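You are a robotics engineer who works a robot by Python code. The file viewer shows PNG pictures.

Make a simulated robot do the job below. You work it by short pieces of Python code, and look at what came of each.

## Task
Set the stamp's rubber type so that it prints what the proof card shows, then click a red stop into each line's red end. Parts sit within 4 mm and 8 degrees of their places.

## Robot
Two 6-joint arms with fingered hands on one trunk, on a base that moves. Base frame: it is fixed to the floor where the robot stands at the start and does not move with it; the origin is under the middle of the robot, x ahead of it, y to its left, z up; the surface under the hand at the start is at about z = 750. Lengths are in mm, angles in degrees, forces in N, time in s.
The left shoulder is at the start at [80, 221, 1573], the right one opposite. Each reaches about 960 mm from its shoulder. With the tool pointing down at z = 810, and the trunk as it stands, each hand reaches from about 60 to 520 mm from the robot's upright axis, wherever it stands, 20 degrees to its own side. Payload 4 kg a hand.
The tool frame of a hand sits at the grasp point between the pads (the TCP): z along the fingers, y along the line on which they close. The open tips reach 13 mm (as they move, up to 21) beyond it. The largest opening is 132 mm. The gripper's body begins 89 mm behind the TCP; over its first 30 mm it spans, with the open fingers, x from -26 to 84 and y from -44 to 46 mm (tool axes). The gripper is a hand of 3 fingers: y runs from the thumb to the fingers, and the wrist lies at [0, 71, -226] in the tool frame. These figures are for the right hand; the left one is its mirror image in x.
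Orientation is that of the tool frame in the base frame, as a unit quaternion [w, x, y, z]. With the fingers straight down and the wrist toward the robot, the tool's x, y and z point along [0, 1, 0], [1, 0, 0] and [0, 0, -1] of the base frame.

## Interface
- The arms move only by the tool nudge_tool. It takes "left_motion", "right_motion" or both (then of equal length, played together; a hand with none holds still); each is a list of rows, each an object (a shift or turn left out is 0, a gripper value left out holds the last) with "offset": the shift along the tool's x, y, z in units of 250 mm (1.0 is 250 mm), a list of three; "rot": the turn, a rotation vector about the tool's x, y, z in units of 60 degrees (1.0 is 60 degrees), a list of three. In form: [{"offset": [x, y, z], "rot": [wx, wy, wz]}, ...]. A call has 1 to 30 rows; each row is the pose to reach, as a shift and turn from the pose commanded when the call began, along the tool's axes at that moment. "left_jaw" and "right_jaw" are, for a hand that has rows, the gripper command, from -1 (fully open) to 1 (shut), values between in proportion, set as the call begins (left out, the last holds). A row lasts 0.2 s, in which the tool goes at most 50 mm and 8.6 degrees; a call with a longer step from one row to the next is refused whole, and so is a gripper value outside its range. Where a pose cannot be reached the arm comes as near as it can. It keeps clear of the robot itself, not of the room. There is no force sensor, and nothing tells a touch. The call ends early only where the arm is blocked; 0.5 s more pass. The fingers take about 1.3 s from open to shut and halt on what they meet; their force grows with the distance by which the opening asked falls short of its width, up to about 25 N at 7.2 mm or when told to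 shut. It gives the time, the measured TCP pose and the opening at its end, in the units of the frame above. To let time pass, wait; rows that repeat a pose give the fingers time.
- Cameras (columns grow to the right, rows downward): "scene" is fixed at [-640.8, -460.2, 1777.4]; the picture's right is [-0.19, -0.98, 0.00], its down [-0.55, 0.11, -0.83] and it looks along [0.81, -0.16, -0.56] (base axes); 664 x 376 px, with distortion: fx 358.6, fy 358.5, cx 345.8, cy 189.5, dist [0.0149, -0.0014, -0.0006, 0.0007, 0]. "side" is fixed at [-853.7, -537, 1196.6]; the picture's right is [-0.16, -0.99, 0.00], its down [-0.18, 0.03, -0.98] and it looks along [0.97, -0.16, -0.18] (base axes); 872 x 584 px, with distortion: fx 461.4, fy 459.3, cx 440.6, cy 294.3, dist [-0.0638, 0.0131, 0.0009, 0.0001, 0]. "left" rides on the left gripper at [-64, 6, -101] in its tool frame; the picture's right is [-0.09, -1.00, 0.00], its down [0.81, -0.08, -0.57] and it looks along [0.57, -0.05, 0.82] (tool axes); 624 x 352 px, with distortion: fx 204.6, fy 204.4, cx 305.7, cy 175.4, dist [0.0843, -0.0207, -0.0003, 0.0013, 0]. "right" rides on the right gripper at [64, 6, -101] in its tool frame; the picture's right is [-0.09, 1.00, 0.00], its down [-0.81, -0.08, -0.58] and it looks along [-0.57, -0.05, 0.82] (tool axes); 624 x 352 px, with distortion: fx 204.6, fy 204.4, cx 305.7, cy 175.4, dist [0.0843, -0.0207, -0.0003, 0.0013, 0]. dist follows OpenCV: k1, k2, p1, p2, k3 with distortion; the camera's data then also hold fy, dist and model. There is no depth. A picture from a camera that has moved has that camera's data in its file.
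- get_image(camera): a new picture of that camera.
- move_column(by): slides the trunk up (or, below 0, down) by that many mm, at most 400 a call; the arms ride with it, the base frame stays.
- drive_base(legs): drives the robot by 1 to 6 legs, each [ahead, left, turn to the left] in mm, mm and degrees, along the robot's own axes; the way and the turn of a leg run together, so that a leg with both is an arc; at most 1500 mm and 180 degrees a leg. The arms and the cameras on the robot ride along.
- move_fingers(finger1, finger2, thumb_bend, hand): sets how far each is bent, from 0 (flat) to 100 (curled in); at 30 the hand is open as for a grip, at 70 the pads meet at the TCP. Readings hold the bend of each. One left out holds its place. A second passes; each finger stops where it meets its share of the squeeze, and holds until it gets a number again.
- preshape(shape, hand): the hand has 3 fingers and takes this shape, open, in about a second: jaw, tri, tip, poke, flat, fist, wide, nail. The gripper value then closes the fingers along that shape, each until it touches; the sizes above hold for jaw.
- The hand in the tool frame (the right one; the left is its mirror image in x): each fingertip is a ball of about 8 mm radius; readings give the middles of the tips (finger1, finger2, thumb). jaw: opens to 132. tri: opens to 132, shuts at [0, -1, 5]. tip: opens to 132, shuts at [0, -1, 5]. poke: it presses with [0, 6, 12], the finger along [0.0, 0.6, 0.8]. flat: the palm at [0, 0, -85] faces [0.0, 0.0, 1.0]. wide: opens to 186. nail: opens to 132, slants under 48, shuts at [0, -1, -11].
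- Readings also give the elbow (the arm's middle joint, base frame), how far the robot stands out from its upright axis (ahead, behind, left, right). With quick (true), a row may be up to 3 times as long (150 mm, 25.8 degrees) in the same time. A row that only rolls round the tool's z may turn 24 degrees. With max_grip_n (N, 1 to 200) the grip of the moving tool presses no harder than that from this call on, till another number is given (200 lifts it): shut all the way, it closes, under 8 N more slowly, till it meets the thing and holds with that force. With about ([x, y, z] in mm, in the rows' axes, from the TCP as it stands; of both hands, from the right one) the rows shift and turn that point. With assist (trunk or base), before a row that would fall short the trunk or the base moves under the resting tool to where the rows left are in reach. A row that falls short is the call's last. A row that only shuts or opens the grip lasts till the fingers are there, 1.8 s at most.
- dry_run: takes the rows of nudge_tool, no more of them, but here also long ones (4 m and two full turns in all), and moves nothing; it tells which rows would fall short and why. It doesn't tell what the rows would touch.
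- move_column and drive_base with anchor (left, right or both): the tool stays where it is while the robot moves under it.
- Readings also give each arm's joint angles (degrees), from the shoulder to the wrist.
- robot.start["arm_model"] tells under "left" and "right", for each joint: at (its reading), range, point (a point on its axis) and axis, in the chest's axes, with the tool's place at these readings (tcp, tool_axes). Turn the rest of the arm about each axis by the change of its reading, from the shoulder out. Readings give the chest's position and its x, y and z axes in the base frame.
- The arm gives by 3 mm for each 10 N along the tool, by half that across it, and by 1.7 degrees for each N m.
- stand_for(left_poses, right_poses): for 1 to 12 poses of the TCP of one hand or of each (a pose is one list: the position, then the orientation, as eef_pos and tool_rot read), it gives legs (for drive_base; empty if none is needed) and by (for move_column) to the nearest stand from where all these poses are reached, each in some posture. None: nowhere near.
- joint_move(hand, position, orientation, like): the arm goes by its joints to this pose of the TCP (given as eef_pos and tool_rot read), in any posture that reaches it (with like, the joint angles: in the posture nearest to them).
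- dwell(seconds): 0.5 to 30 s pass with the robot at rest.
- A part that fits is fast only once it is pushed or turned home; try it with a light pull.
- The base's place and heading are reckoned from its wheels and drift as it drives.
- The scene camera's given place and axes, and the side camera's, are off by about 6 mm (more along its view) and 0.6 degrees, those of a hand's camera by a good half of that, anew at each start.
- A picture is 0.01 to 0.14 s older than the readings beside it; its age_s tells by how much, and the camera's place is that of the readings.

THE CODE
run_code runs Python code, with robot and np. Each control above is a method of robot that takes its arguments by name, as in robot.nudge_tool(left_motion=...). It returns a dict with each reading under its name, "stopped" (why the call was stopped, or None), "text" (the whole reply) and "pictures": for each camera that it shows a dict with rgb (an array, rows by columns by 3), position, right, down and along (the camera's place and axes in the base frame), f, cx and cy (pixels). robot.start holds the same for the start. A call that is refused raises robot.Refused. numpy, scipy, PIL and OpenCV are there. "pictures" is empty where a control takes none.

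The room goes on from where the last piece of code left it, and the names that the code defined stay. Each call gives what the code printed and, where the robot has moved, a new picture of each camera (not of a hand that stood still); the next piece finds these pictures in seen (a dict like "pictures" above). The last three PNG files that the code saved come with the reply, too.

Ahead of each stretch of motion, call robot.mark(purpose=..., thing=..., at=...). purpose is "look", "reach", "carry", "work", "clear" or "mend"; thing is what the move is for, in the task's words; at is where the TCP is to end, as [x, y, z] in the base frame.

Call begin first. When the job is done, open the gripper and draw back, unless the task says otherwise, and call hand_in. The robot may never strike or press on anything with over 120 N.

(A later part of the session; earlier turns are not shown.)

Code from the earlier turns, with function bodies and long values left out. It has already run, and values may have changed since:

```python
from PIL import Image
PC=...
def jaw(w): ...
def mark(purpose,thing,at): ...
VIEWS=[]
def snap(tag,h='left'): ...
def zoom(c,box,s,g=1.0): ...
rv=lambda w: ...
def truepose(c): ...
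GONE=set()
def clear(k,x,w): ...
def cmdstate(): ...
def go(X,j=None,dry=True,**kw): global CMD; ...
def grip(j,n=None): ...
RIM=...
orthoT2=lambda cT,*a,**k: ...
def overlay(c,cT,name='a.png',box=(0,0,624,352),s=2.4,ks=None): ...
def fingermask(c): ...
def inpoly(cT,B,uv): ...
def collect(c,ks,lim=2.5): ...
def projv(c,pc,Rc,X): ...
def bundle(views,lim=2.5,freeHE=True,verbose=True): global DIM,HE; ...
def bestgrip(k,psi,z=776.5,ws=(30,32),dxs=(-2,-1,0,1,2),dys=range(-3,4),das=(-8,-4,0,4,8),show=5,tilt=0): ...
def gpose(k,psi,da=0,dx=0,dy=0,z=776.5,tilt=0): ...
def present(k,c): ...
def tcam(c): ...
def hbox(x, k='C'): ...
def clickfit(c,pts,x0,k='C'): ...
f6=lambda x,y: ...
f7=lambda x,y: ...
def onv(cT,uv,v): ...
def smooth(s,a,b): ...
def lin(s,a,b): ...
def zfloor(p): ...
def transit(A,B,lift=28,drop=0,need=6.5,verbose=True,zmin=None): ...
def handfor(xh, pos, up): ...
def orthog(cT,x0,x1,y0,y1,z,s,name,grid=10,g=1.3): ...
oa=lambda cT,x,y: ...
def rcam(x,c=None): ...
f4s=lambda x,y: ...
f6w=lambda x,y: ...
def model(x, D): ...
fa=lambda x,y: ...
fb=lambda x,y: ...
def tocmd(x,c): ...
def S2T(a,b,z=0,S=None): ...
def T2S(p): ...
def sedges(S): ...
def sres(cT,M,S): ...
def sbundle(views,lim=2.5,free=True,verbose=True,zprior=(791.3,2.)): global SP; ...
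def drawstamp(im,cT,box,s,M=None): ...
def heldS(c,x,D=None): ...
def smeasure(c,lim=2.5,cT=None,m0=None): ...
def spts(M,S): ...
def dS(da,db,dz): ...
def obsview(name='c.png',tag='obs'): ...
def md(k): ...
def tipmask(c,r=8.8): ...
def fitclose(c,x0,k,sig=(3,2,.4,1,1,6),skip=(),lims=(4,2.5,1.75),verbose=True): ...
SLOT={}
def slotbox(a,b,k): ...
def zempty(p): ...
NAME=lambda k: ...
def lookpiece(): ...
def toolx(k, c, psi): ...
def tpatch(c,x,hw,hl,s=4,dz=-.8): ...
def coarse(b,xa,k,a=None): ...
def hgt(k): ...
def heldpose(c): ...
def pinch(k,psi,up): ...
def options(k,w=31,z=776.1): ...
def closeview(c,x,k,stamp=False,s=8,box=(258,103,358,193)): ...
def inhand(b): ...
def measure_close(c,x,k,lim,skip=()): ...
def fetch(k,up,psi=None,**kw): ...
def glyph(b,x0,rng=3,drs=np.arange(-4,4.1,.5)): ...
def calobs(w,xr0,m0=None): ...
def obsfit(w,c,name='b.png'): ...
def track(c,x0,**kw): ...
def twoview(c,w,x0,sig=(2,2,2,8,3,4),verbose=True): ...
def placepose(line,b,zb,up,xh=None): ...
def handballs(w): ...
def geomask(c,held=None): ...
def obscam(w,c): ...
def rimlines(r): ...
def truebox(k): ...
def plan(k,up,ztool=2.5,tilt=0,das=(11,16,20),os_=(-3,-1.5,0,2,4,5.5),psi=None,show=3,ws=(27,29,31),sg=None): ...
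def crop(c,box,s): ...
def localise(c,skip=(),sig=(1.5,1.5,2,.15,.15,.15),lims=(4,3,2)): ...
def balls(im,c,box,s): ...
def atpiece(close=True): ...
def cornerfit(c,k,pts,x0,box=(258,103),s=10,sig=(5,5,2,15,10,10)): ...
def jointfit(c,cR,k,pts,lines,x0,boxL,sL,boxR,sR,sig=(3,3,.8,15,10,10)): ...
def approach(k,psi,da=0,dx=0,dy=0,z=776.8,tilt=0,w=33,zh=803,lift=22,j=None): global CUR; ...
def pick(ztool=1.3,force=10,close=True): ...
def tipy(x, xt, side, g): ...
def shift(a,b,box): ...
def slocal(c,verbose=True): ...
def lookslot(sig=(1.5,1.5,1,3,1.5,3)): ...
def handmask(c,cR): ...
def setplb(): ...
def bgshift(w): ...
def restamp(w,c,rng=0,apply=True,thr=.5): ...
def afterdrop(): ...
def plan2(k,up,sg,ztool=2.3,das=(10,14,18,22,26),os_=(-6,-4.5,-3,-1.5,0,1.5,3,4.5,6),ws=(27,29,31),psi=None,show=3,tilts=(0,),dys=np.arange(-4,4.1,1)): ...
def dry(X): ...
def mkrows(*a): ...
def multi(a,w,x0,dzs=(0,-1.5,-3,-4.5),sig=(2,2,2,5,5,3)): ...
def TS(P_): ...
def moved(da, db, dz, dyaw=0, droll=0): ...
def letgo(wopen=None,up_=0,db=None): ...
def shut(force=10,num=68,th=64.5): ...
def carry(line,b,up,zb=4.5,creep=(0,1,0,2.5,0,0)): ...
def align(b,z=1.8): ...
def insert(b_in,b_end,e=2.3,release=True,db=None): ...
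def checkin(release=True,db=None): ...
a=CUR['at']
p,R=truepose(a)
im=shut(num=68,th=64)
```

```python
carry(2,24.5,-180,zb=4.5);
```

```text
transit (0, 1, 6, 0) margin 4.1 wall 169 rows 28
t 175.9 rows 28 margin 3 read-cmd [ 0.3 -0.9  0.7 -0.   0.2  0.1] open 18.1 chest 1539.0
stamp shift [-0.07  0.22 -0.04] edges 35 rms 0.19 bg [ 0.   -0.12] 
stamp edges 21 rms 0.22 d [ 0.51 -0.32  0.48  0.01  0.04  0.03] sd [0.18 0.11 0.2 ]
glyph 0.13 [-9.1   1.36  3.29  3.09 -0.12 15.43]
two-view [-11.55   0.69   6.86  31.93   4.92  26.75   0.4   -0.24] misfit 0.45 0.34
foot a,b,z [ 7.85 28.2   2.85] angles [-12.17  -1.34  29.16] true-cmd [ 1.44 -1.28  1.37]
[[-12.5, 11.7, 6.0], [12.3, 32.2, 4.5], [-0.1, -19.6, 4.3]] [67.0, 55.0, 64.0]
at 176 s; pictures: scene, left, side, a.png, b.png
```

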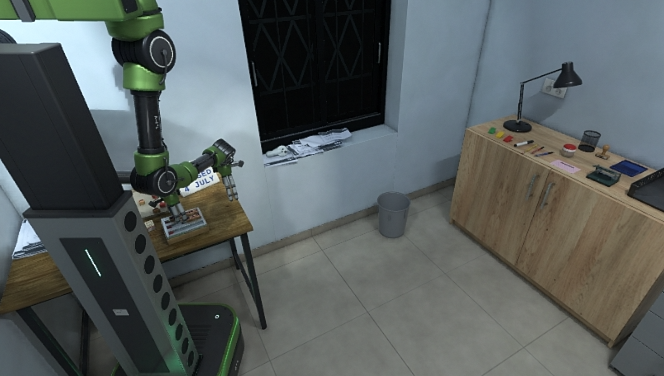

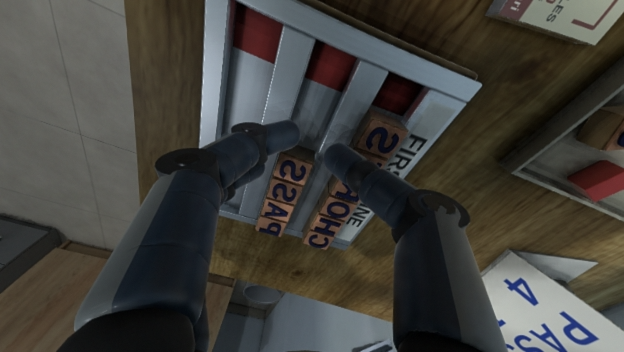

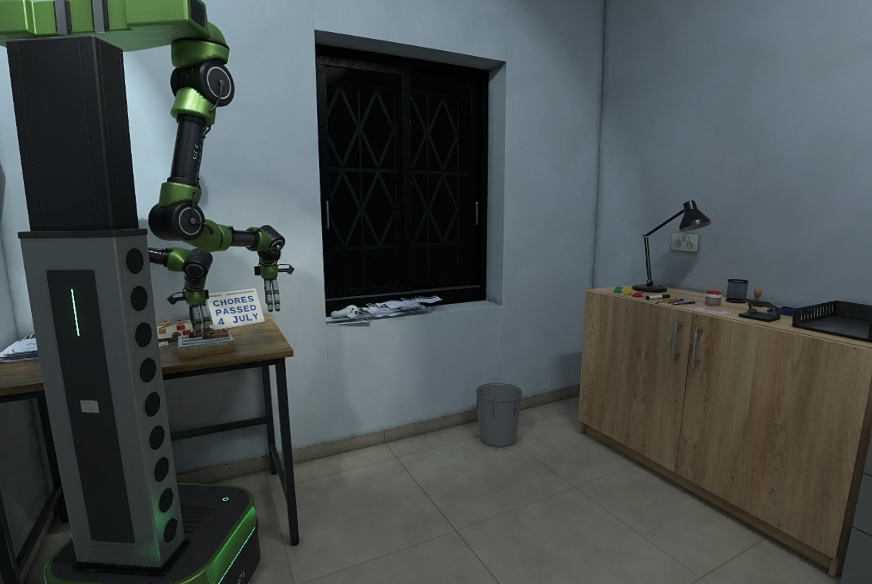

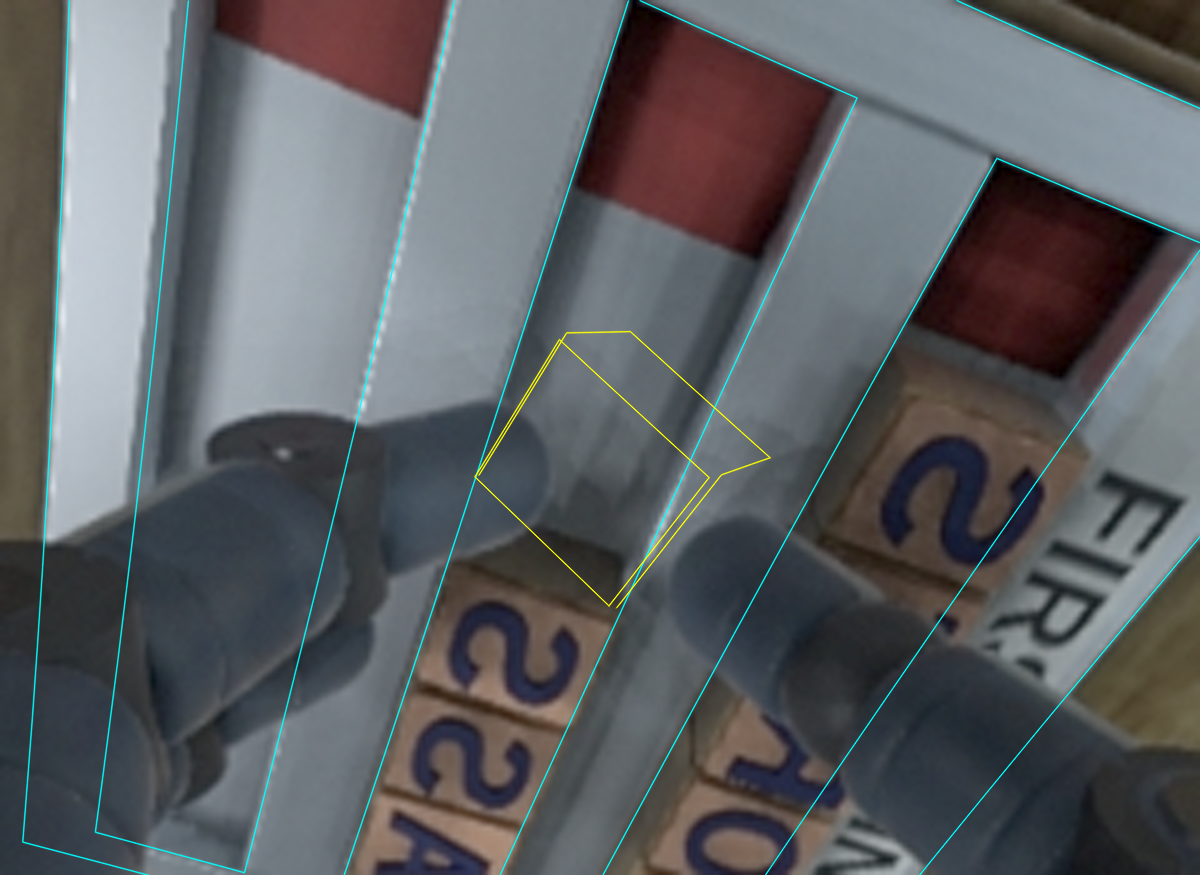

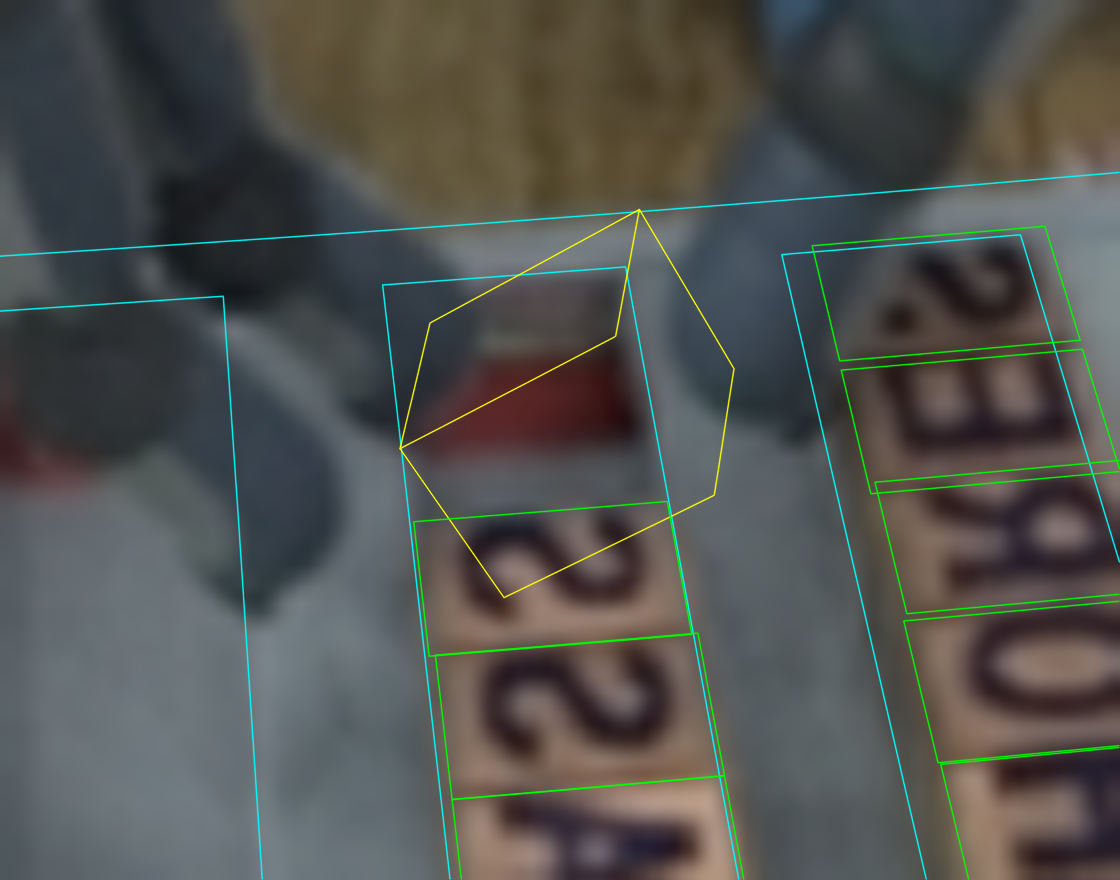

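```python
GONE.discard('E1')
w=snap('obs','right'); l=snap('lost')
Image.fromarray(zoom(w,np.array((0,0,624,352)),2.4,1.2)[::-1,::-1].copy()).save('a.png')
Image.fromarray(zoom(w,np.array((150,230,400,352)),6,1.3)[::-1,::-1].copy()).save('b.png')
Image.fromarray(zoom(l,np.array((0,0,624,352)),2.4,1.3)).save('c.png')
```

```text
at 176 s; pictures: a.png, b.png, c.png
```

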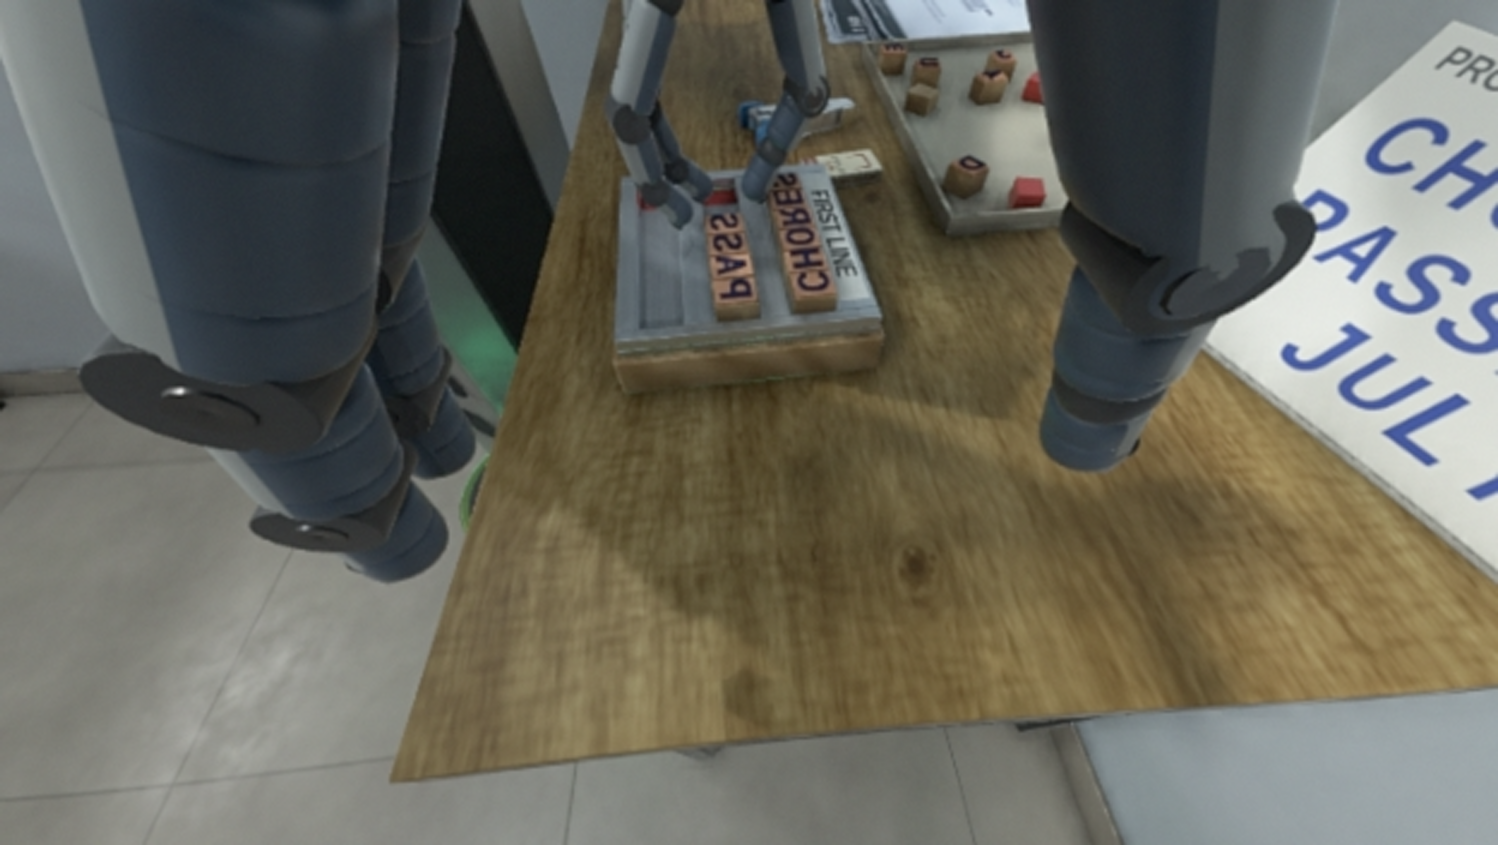

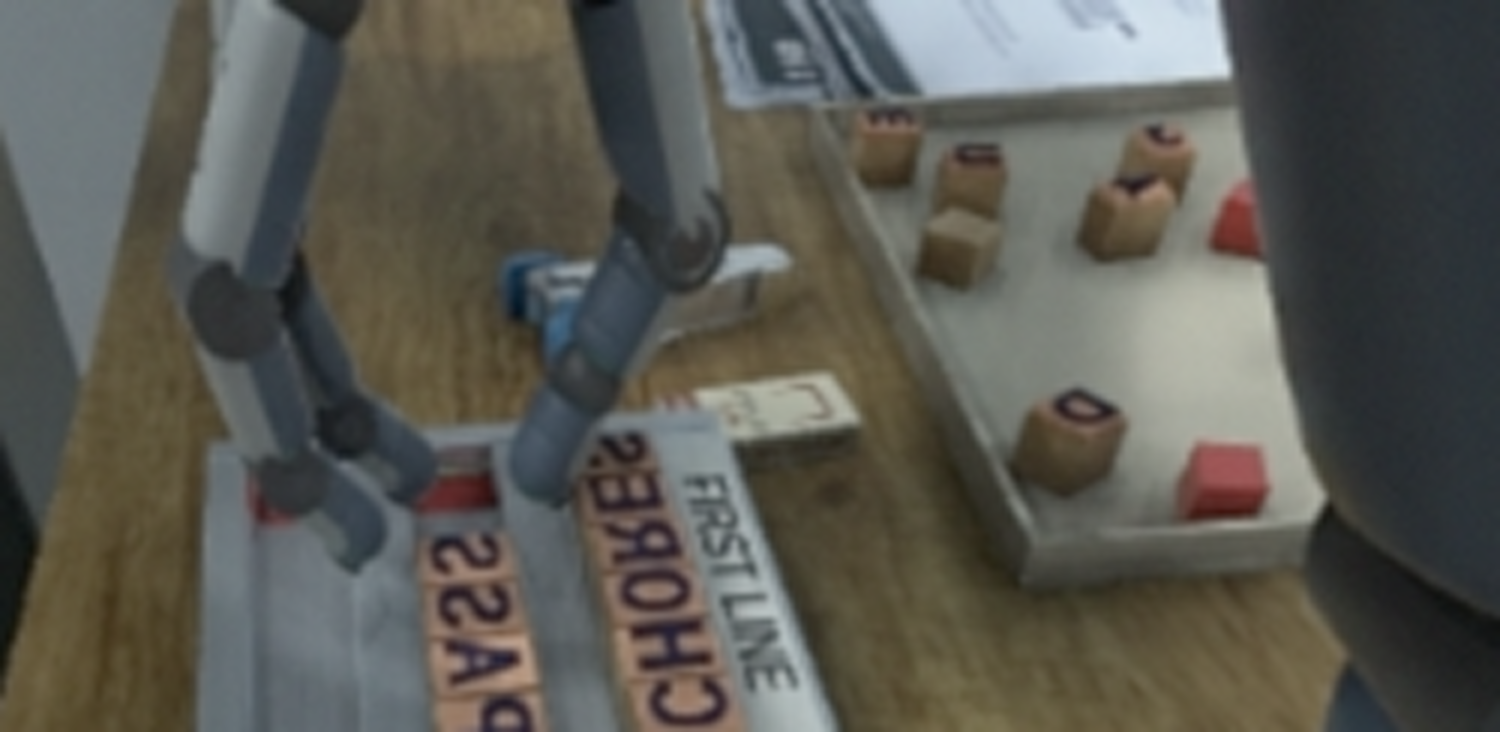

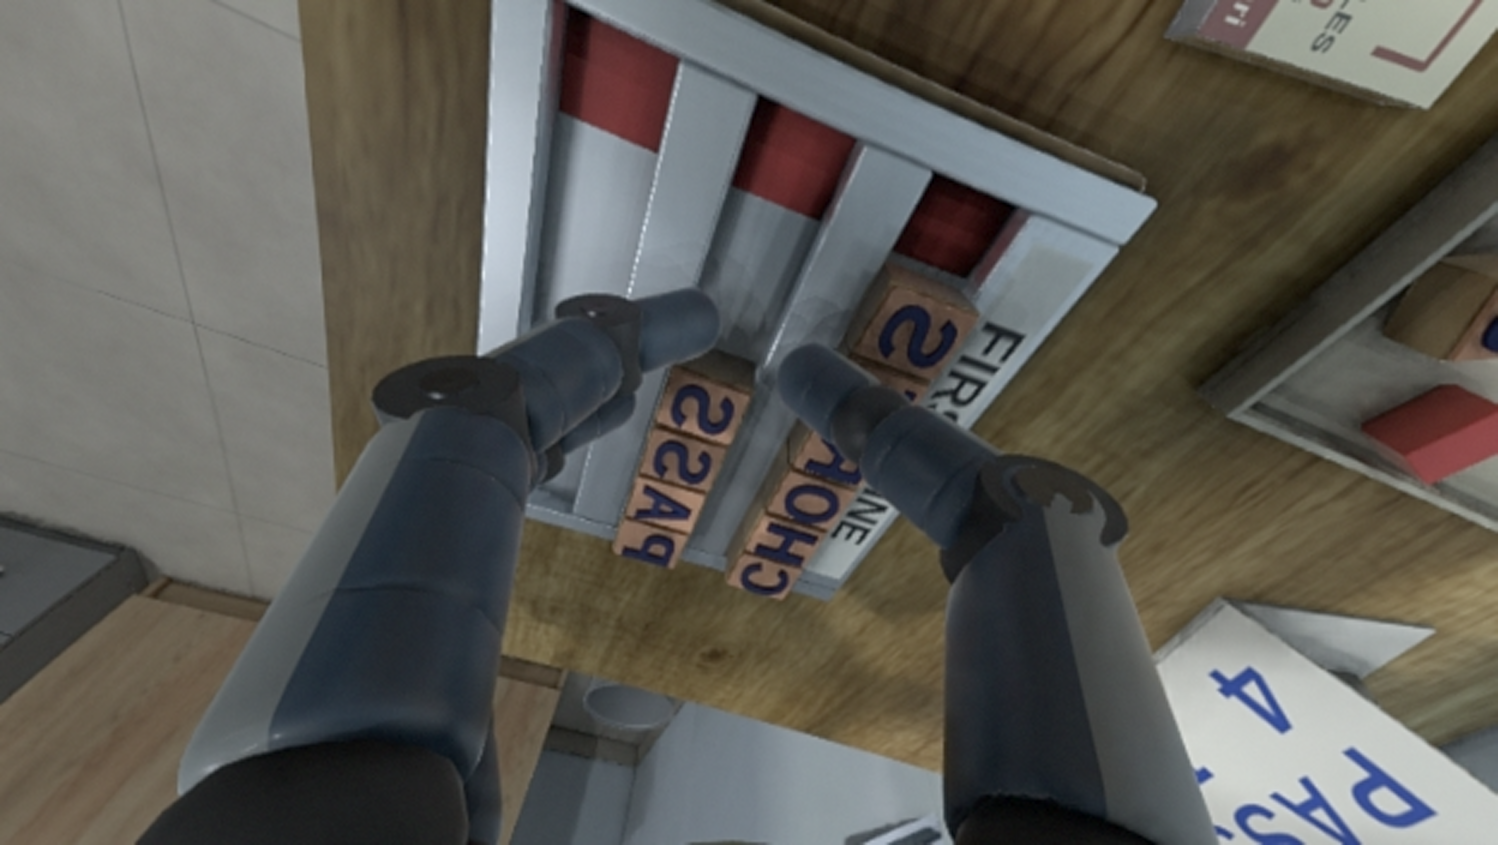

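```python
obs=[v for v in VIEWS if v['hand']=='right' and v['tag']=='obs']
print([(i,v_['tag']) for i,v_ in enumerate(VIEWS)][-16:])
ix=[i for i,v_ in enumerate(VIEWS) if v_['tag']=='relS3'][0]; wb=VIEWS[ix+1]
bx_=np.array((175,245,285,352))
Image.fromarray(np.hstack([zoom(wb,bx_,7,1.3)[::-1,::-1],zoom(w,bx_,7,1.3)[::-1,::-1]]).copy()).save('a.png')
for nm,b4 in (('corner',(215,250,240,272)),('D',(212,270,232,288)),('sp',(232,302,248,318)),('4',(204,308,220,324)),('E',(244,321,259,335)),('table',(330,160,400,195))): print(nm,shift(wb,w,b4))
```

```text
[(111, 'atS3'), (112, 'gripS3'), (113, 'lowS3'), (114, 'obs'), (115, 'inS3'), (116, 'obs'), (117, 'relS3'), (118, 'obs'), (119, 'obs'), (120, 'hovE1'), (121, 'atE1'), (122, 'gripE1'), (123, 'lowE1'), (124, 'obs'), (125, 'obs'), (126, 'lost')]
corner (np.float64(-0.5), np.float64(-1.125), 0.85)
D (np.float64(0.625), np.float64(-0.125), 0.95)
sp (np.float64(0.5), np.float64(-0.25), 0.91)
4 (np.float64(0.875), np.float64(0.0), 0.88)
E (np.float64(-0.375), np.float64(-0.625), 0.83)
table (np.float64(0.0), np.float64(0.0), 0.99)
at 176 s; pictures: a.png
```

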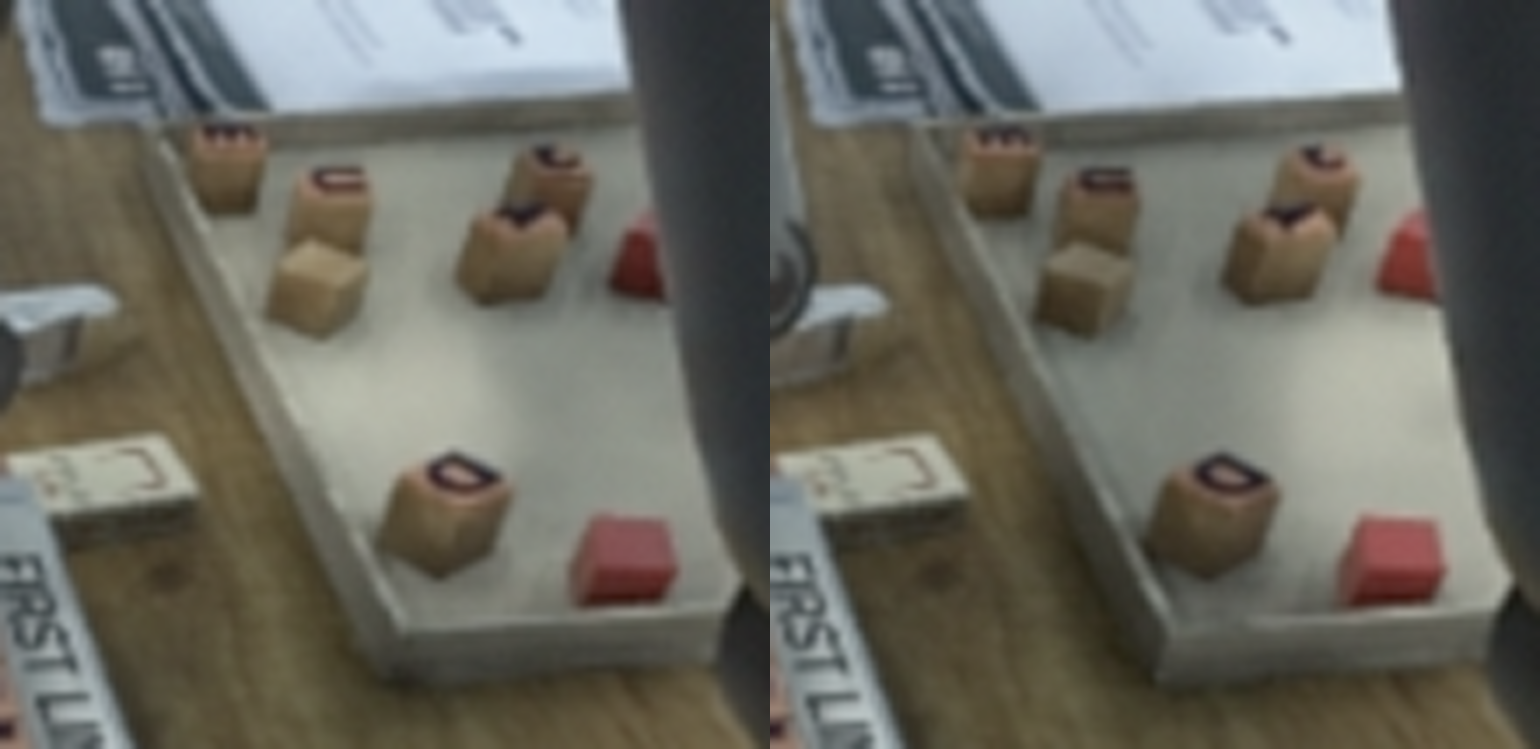

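```python
PC['E1']=[840.5,94.5,175.6]
psi=PC['E1'][2]-360
CUR=dict(k='E1',psi=psi,da=18,dx=6.0,dy=-2.0,z=776.5,tilt=0,w=31)
G=gpose('E1',psi,18,6.0,-2.0,776.5,0); Hh=G.copy(); Hh[2]=803
mark('mend','letter E: fetch it again',G)
go(transit(cmdstate(),Hh,lift=18,zmin=zempty),j=None)
c=lookpiece(); print(PC['E1'],CUR['ok'])
```

```text
transit (0, 1, 0, 0) margin 19.6 wall 286 rows 11
t 178.6 rows 11 margin 19 read-cmd [-1.   1.5  0.5  0.1  0.1 -0.1] open 18.1 chest 1538.0
E1 moved [-0.  -2.8  2.1] n 9 rms 0.37 true-cmd [-1.8 -0.3  1.9] d [-1.35 -1.79  0.42 -0.01  0.06 -0.05]
[np.float64(840.476267446624), np.float64(91.7452774020115), np.float64(177.72281822329833)] True
at 179 s; pictures: scene, left, side, a.png
```

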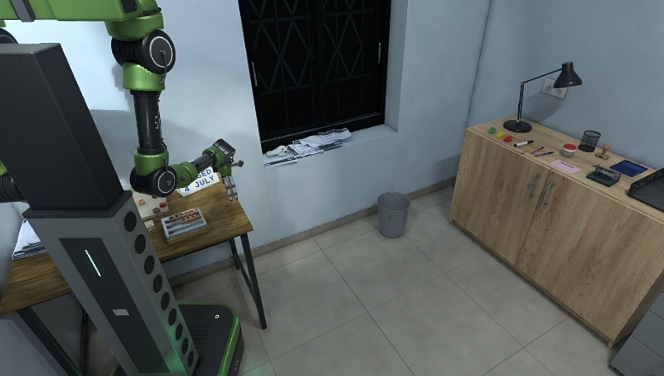

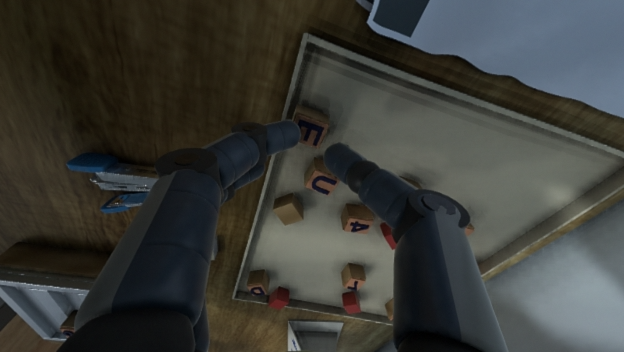

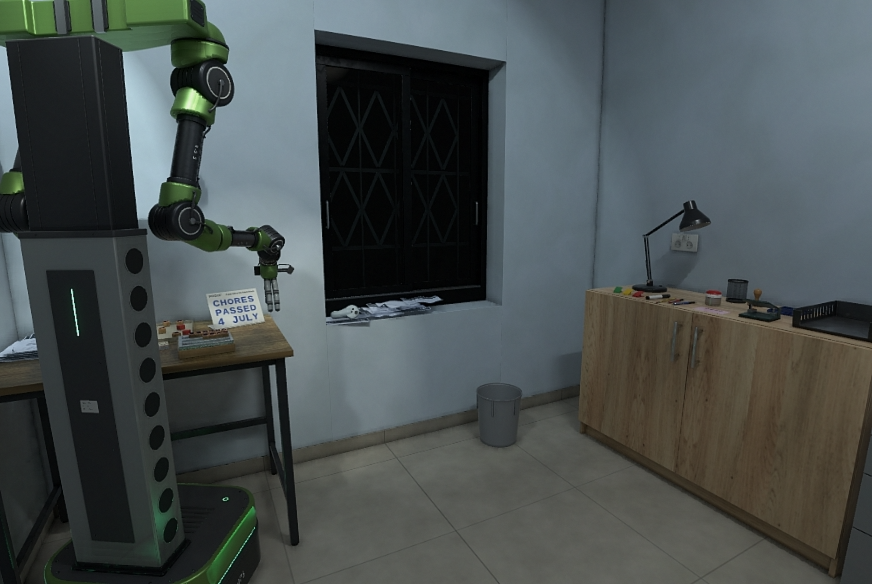

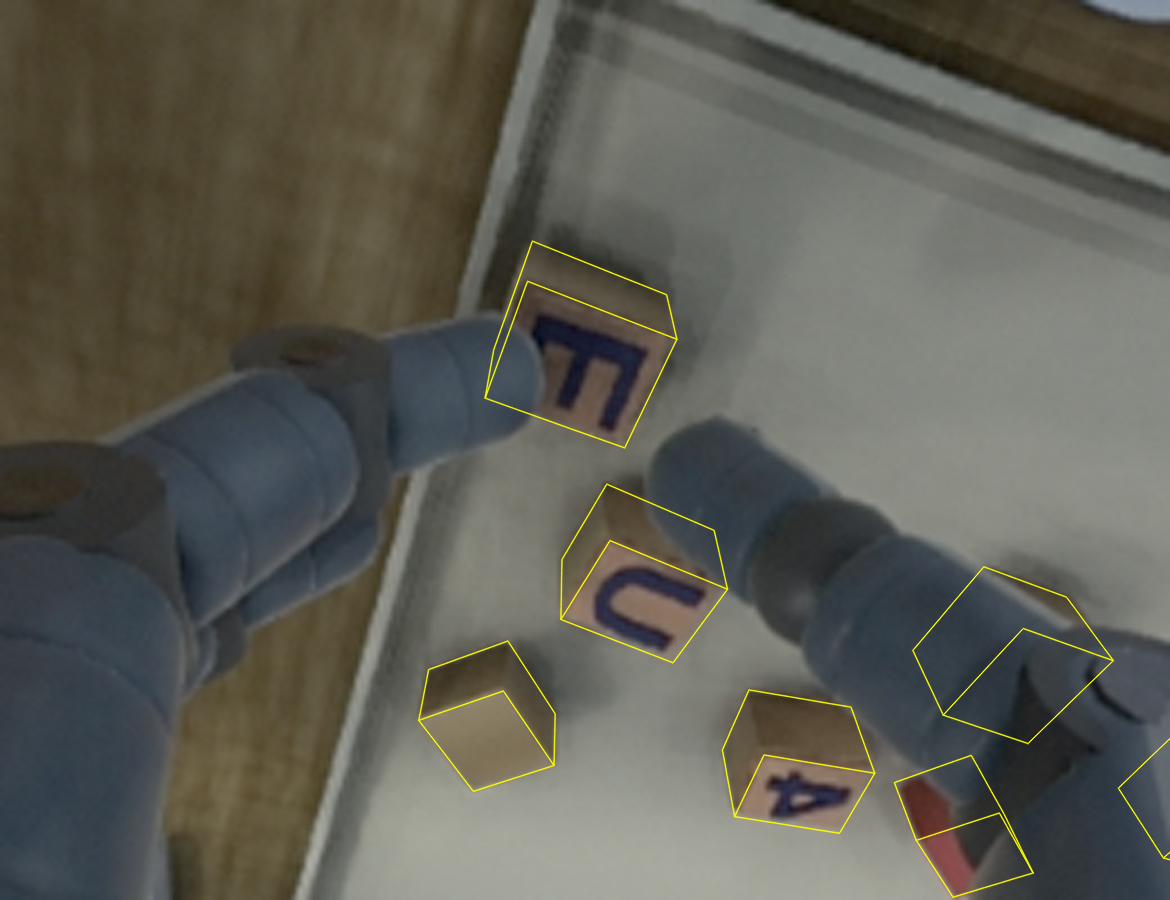

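```python
k='E1'; c=CUR['view']; G=gpose(k,CUR['psi'],18,6.0,-2.0,776.4,0); dirn=-np.r_[np.cos(np.radians(PC[k][2])),np.sin(np.radians(PC[k][2])),0,0,0,0]
W=[G+dirn*s_+[0,0,z_-776.4,0,0,0] for s_,z_ in ((0,799),(0,790),(0,784),(3,783),(9,783),(15,783),(20,783),(20.7,783),(17.5,782),(15.2,779),(15,776.4))]
X=np.array([tocmd(w_,c) for w_ in W]); mark('work','letter E: draw it clear of the tray rim',W[-1])
go(X,j=jaw(31))
PC[k]=list(np.array(PC[k])+np.r_[dirn[:2]*14.5,0]); CUR['G']=W[-1]
a=snap('atE1'); localise(a,(k,),sig=(1,1,1.2,.12,.12,.12),lims=(3,2)); x0=toolx(k,a,G[3]); print('expected',x0)
x1=coarse(a,x0,k,None) if False else x0
xa=fitclose(a,x1,k,sig=(3,3,.4,.15,.15,8),lims=(6,4,2.5,1.75)); Image.fromarray(closeview(a,xa,k,s=8)).save('a.png')
```

```text
t 181.9 rows 11 margin 33 read-cmd [ 0.5 -0.7  0.5  0.  -0.  -0.4] open 29.7 chest 1538.0
{'D': 14, '4': 16, 'J': 5, 'U': 14, 'sp': 16, 'r1': 12, 'r3': 10, '7': 14} d [-0.76 -1.96  0.4   0.06  0.08  0.01] p0 [859.   85.8 775.2] true [858.3  83.9 775.6] sd [0.16 0.23 0.28 0.07 0.09 0.06]
expected [-7.93  1.21  1.05  0.29  0.09 17.98]
in hand [-6.75 -0.33  1.41  0.25  0.16 11.87] n 31 rms 0.37
at 182 s; pictures: scene, left, side, a.png
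```

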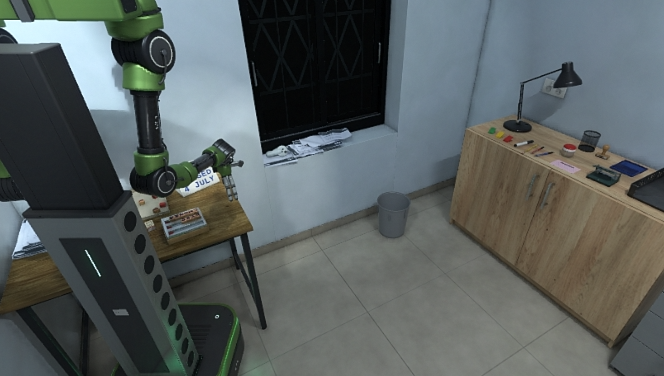

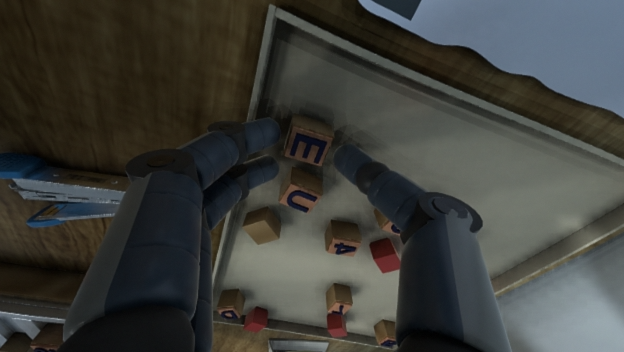

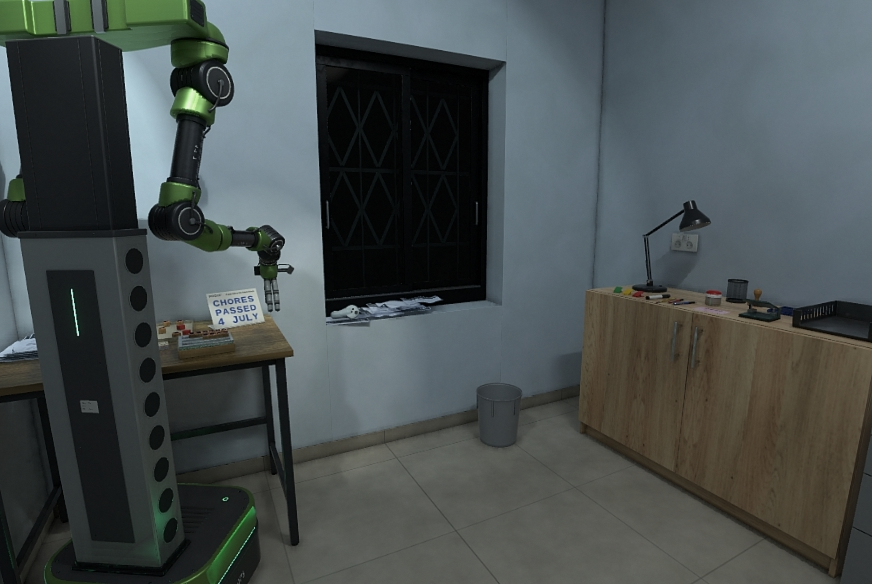

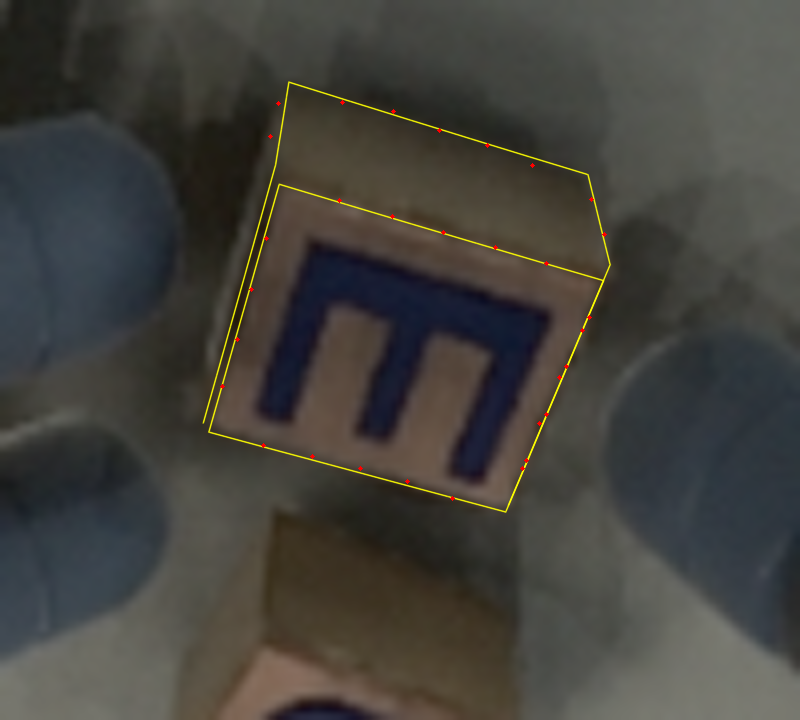

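```python
CUR.update(xa=xa,at=a); mark('reach','letter E',CUR['G'])
im=shut(num=68.5,th=65.2); Image.fromarray(im).save('a.png'); print(((CUR['gv']['tips']-CUR['xh'][:3])@rv(CUR['xh'][3:])).round(1).tolist())
```

```text
t 183.1 [[-11.6, 17.6, 7.4], [12.3, 23.0, 5.3], [0.0, -17.2, 3.8]] [63.0, 61.0, 65.0]
coarse 0.98 [-6.79  0.7   1.42  0.25  0.16 15.87]
in hand [-6.95  0.77  1.48  1.41  0.68 15.13] n 20 rms 0.37
[[-0.1, 17.6, 5.5], [24.4, 16.5, 3.6], [2.0, -19.1, 2.8]]
at 183 s; pictures: scene, left, side, a.png
```

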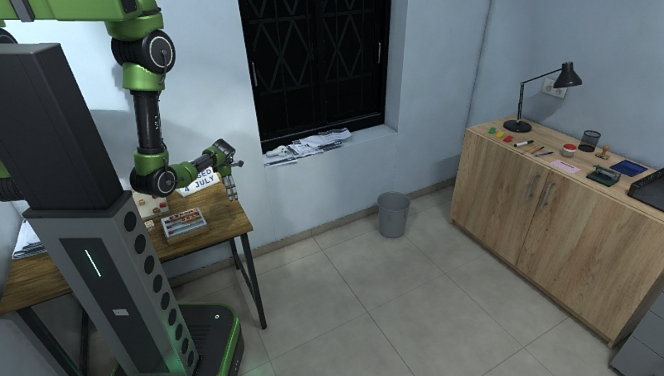

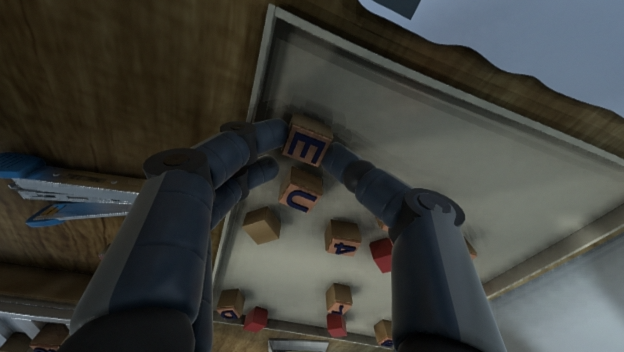

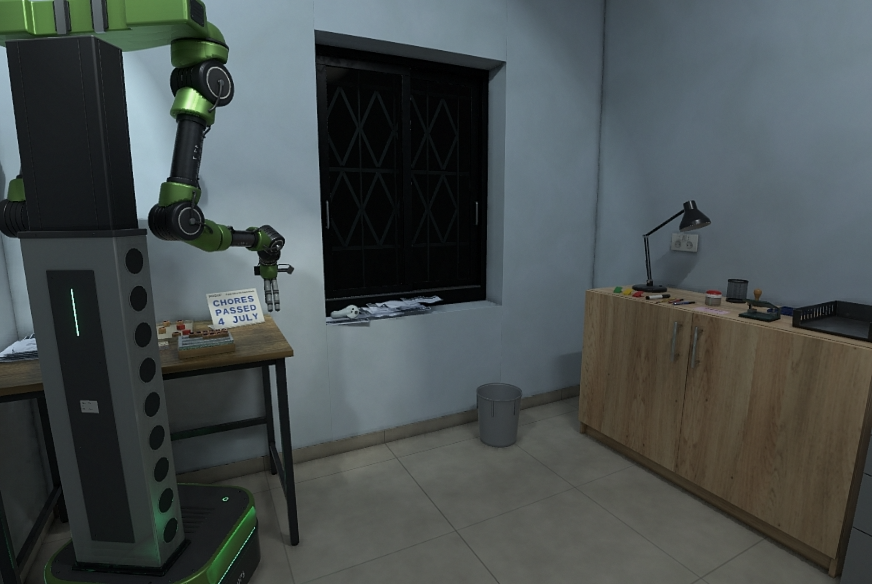

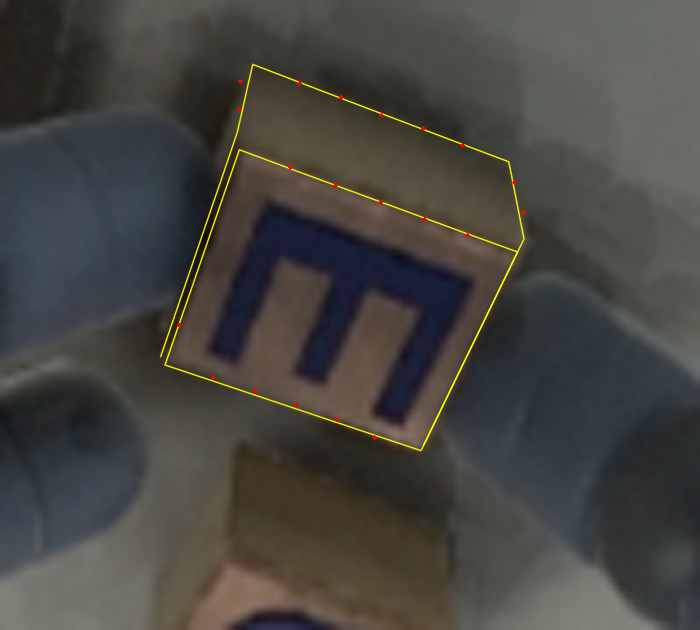

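```python
carry(2,24.5,0,zb=4.5);
```

```text
transit (0, 1, 12, 0) margin 10.4 wall 271 rows 29
t 189.5 rows 29 margin 10 read-cmd [ 0.5 -0.1  0.1  0.2  0.3 -0.1] open 21.4 chest 1537.9
stamp shift [-0.12  0.01 -0.04] edges 40 rms 0.21 bg [ 0.   -0.12] 
stamp edges 22 rms 0.13 d [ 0.75 -0.15  0.55 -0.02 -0.06 -0.03] sd [0.18 0.32 0.2 ]
glyph 0.95 [-7.08  2.26  1.52  3.91  0.68 15.19]
two-view [-7.24  2.3   1.14  2.42  2.53 15.82 -0.32  0.23] misfit 0.18 0.25
foot a,b,z [ 1.83 26.09  4.44] angles [-0.43  2.26 -1.33] true-cmd [ 1.83 -0.99  1.76]
[[-12.4, 19.4, 7.1], [12.3, 23.0, 5.3], [-0.2, -16.1, 4.6]] [63.0, 61.0, 66.0]
at 190 s; pictures: scene, left, side, a.png, b.png
```

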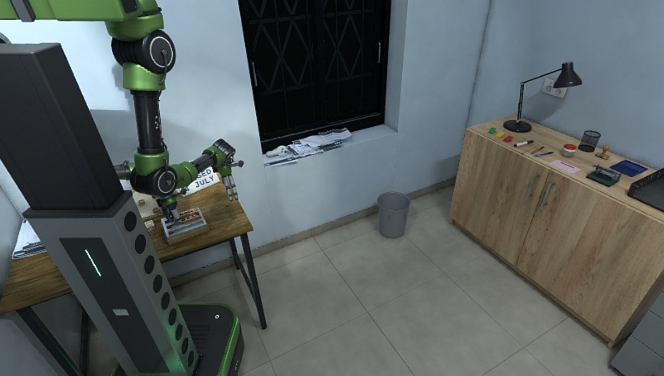

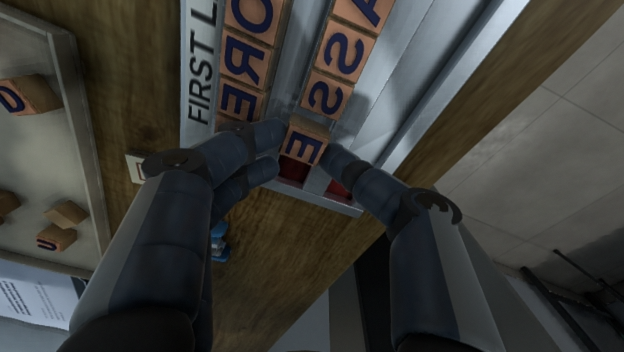

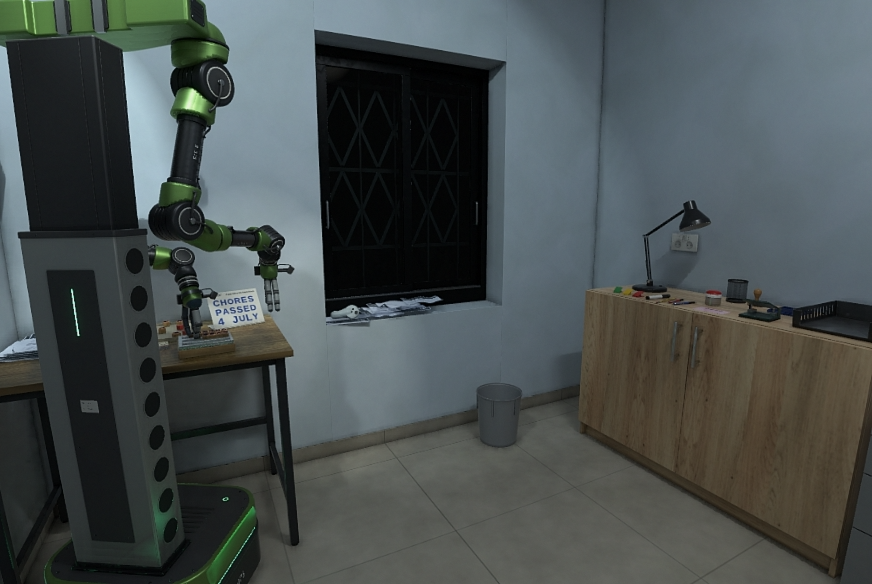

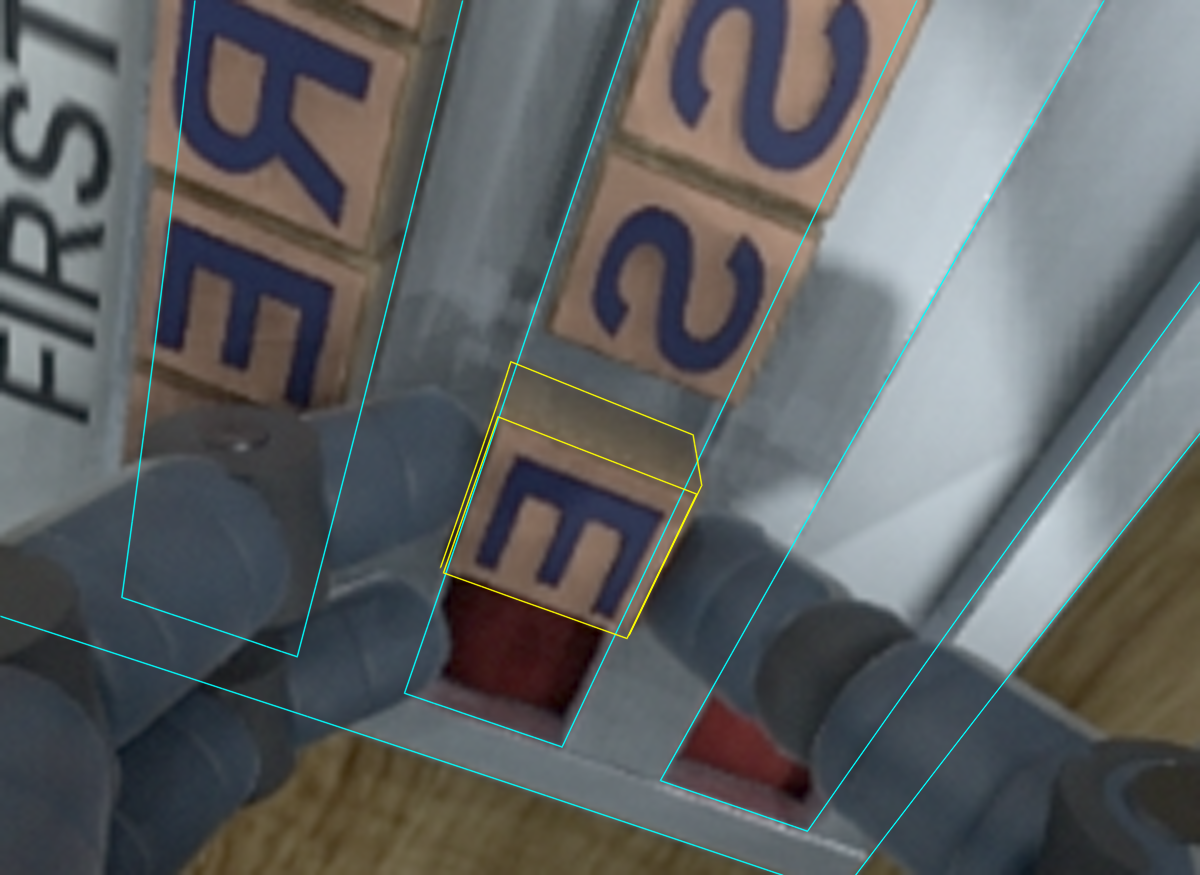

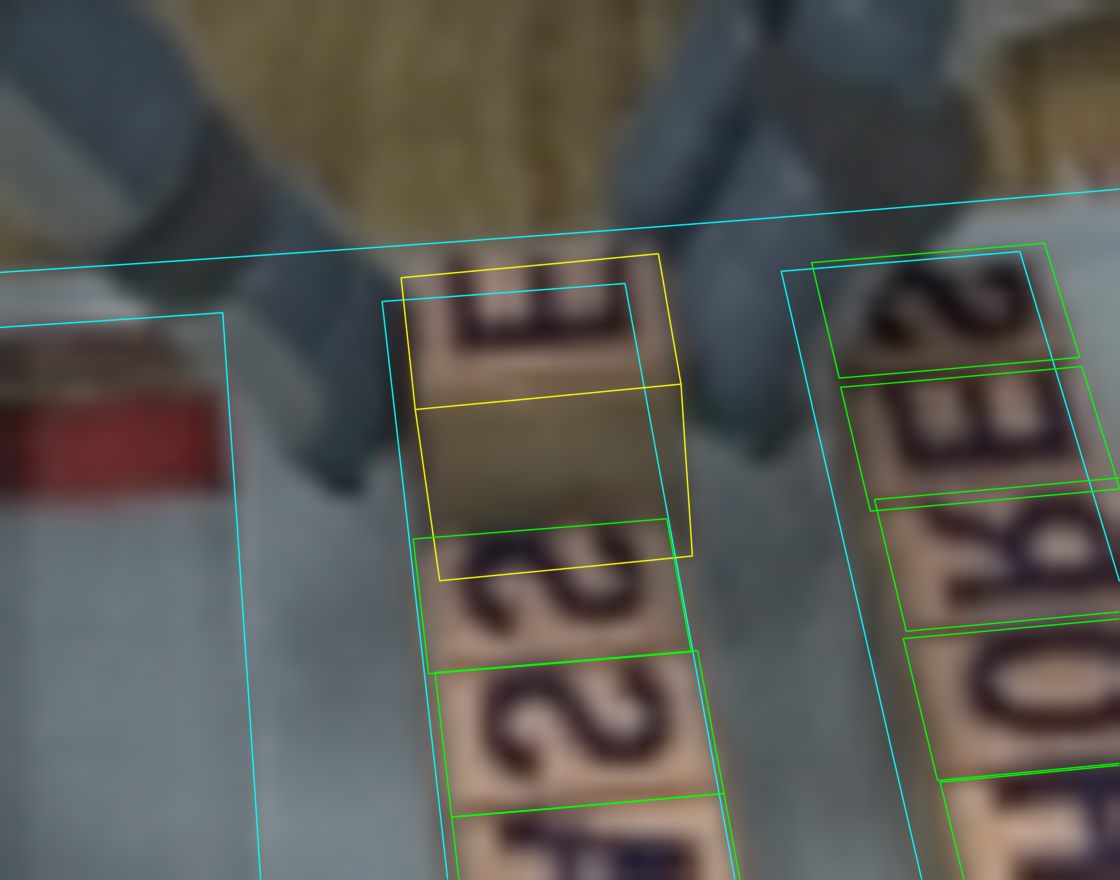

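```python
insert(24.2,20.5,e=1.7)
```

```text
t 191.0 rows 5 margin 44 read-cmd [ 1.1 -0.4  1.8  0.2 -0.2  0.1] open 21.4 chest 1537.9
stamp shift [-0.06  0.2  -0.06] edges 37 rms 0.21 bg [ 0.   -0.25] 
glyph 0.94 [-7.39  2.21  1.14  2.42  2.53 15.4 ]
0 two-view [-7.35  2.26  1.03  2.49  4.47 15.72 -0.24  0.18] misfit 0.16 0.27
-2 two-view [-7.36  2.26  1.01  2.46  4.42 15.72 -0.24  0.16] misfit 0.16 0.27
slip [-0.1 -0.  -0.1  0.1  1.9 -0.1] foot [ 0.38 20.21 -2.13] angles [0.04 1.5  0.29]
release [63.0, 61.0, 66.0] [[-12.4, 19.4, 7.1], [12.3, 23.0, 5.3], [-0.2, -16.1, 4.6]] {'finger1': 62.4, 'thumb_bend': 63.2}
t 192.0 [[-11.4, 20.2, 5.1], [12.3, 23.0, 5.3], [0.4, -21.4, 3.7]] [62.0, 61.0, 63.0]
stamp shift [-0.11  0.01 -0.04] edges 37 rms 0.21 bg [ 0.   -0.12] 
glyph 0.95 [-6.62  1.07  5.62  2.49  2.98 14.62]
two-view [-6.65  1.14  5.5   2.92  2.21 14.38 -0.25 -0.08] misfit 0.15 0.32
set at a,b,top [-0.42 19.36 12.44] angles [ 1.32 -0.84  0.36]
at 192 s; pictures: scene, left, side, c.png, a.png
```

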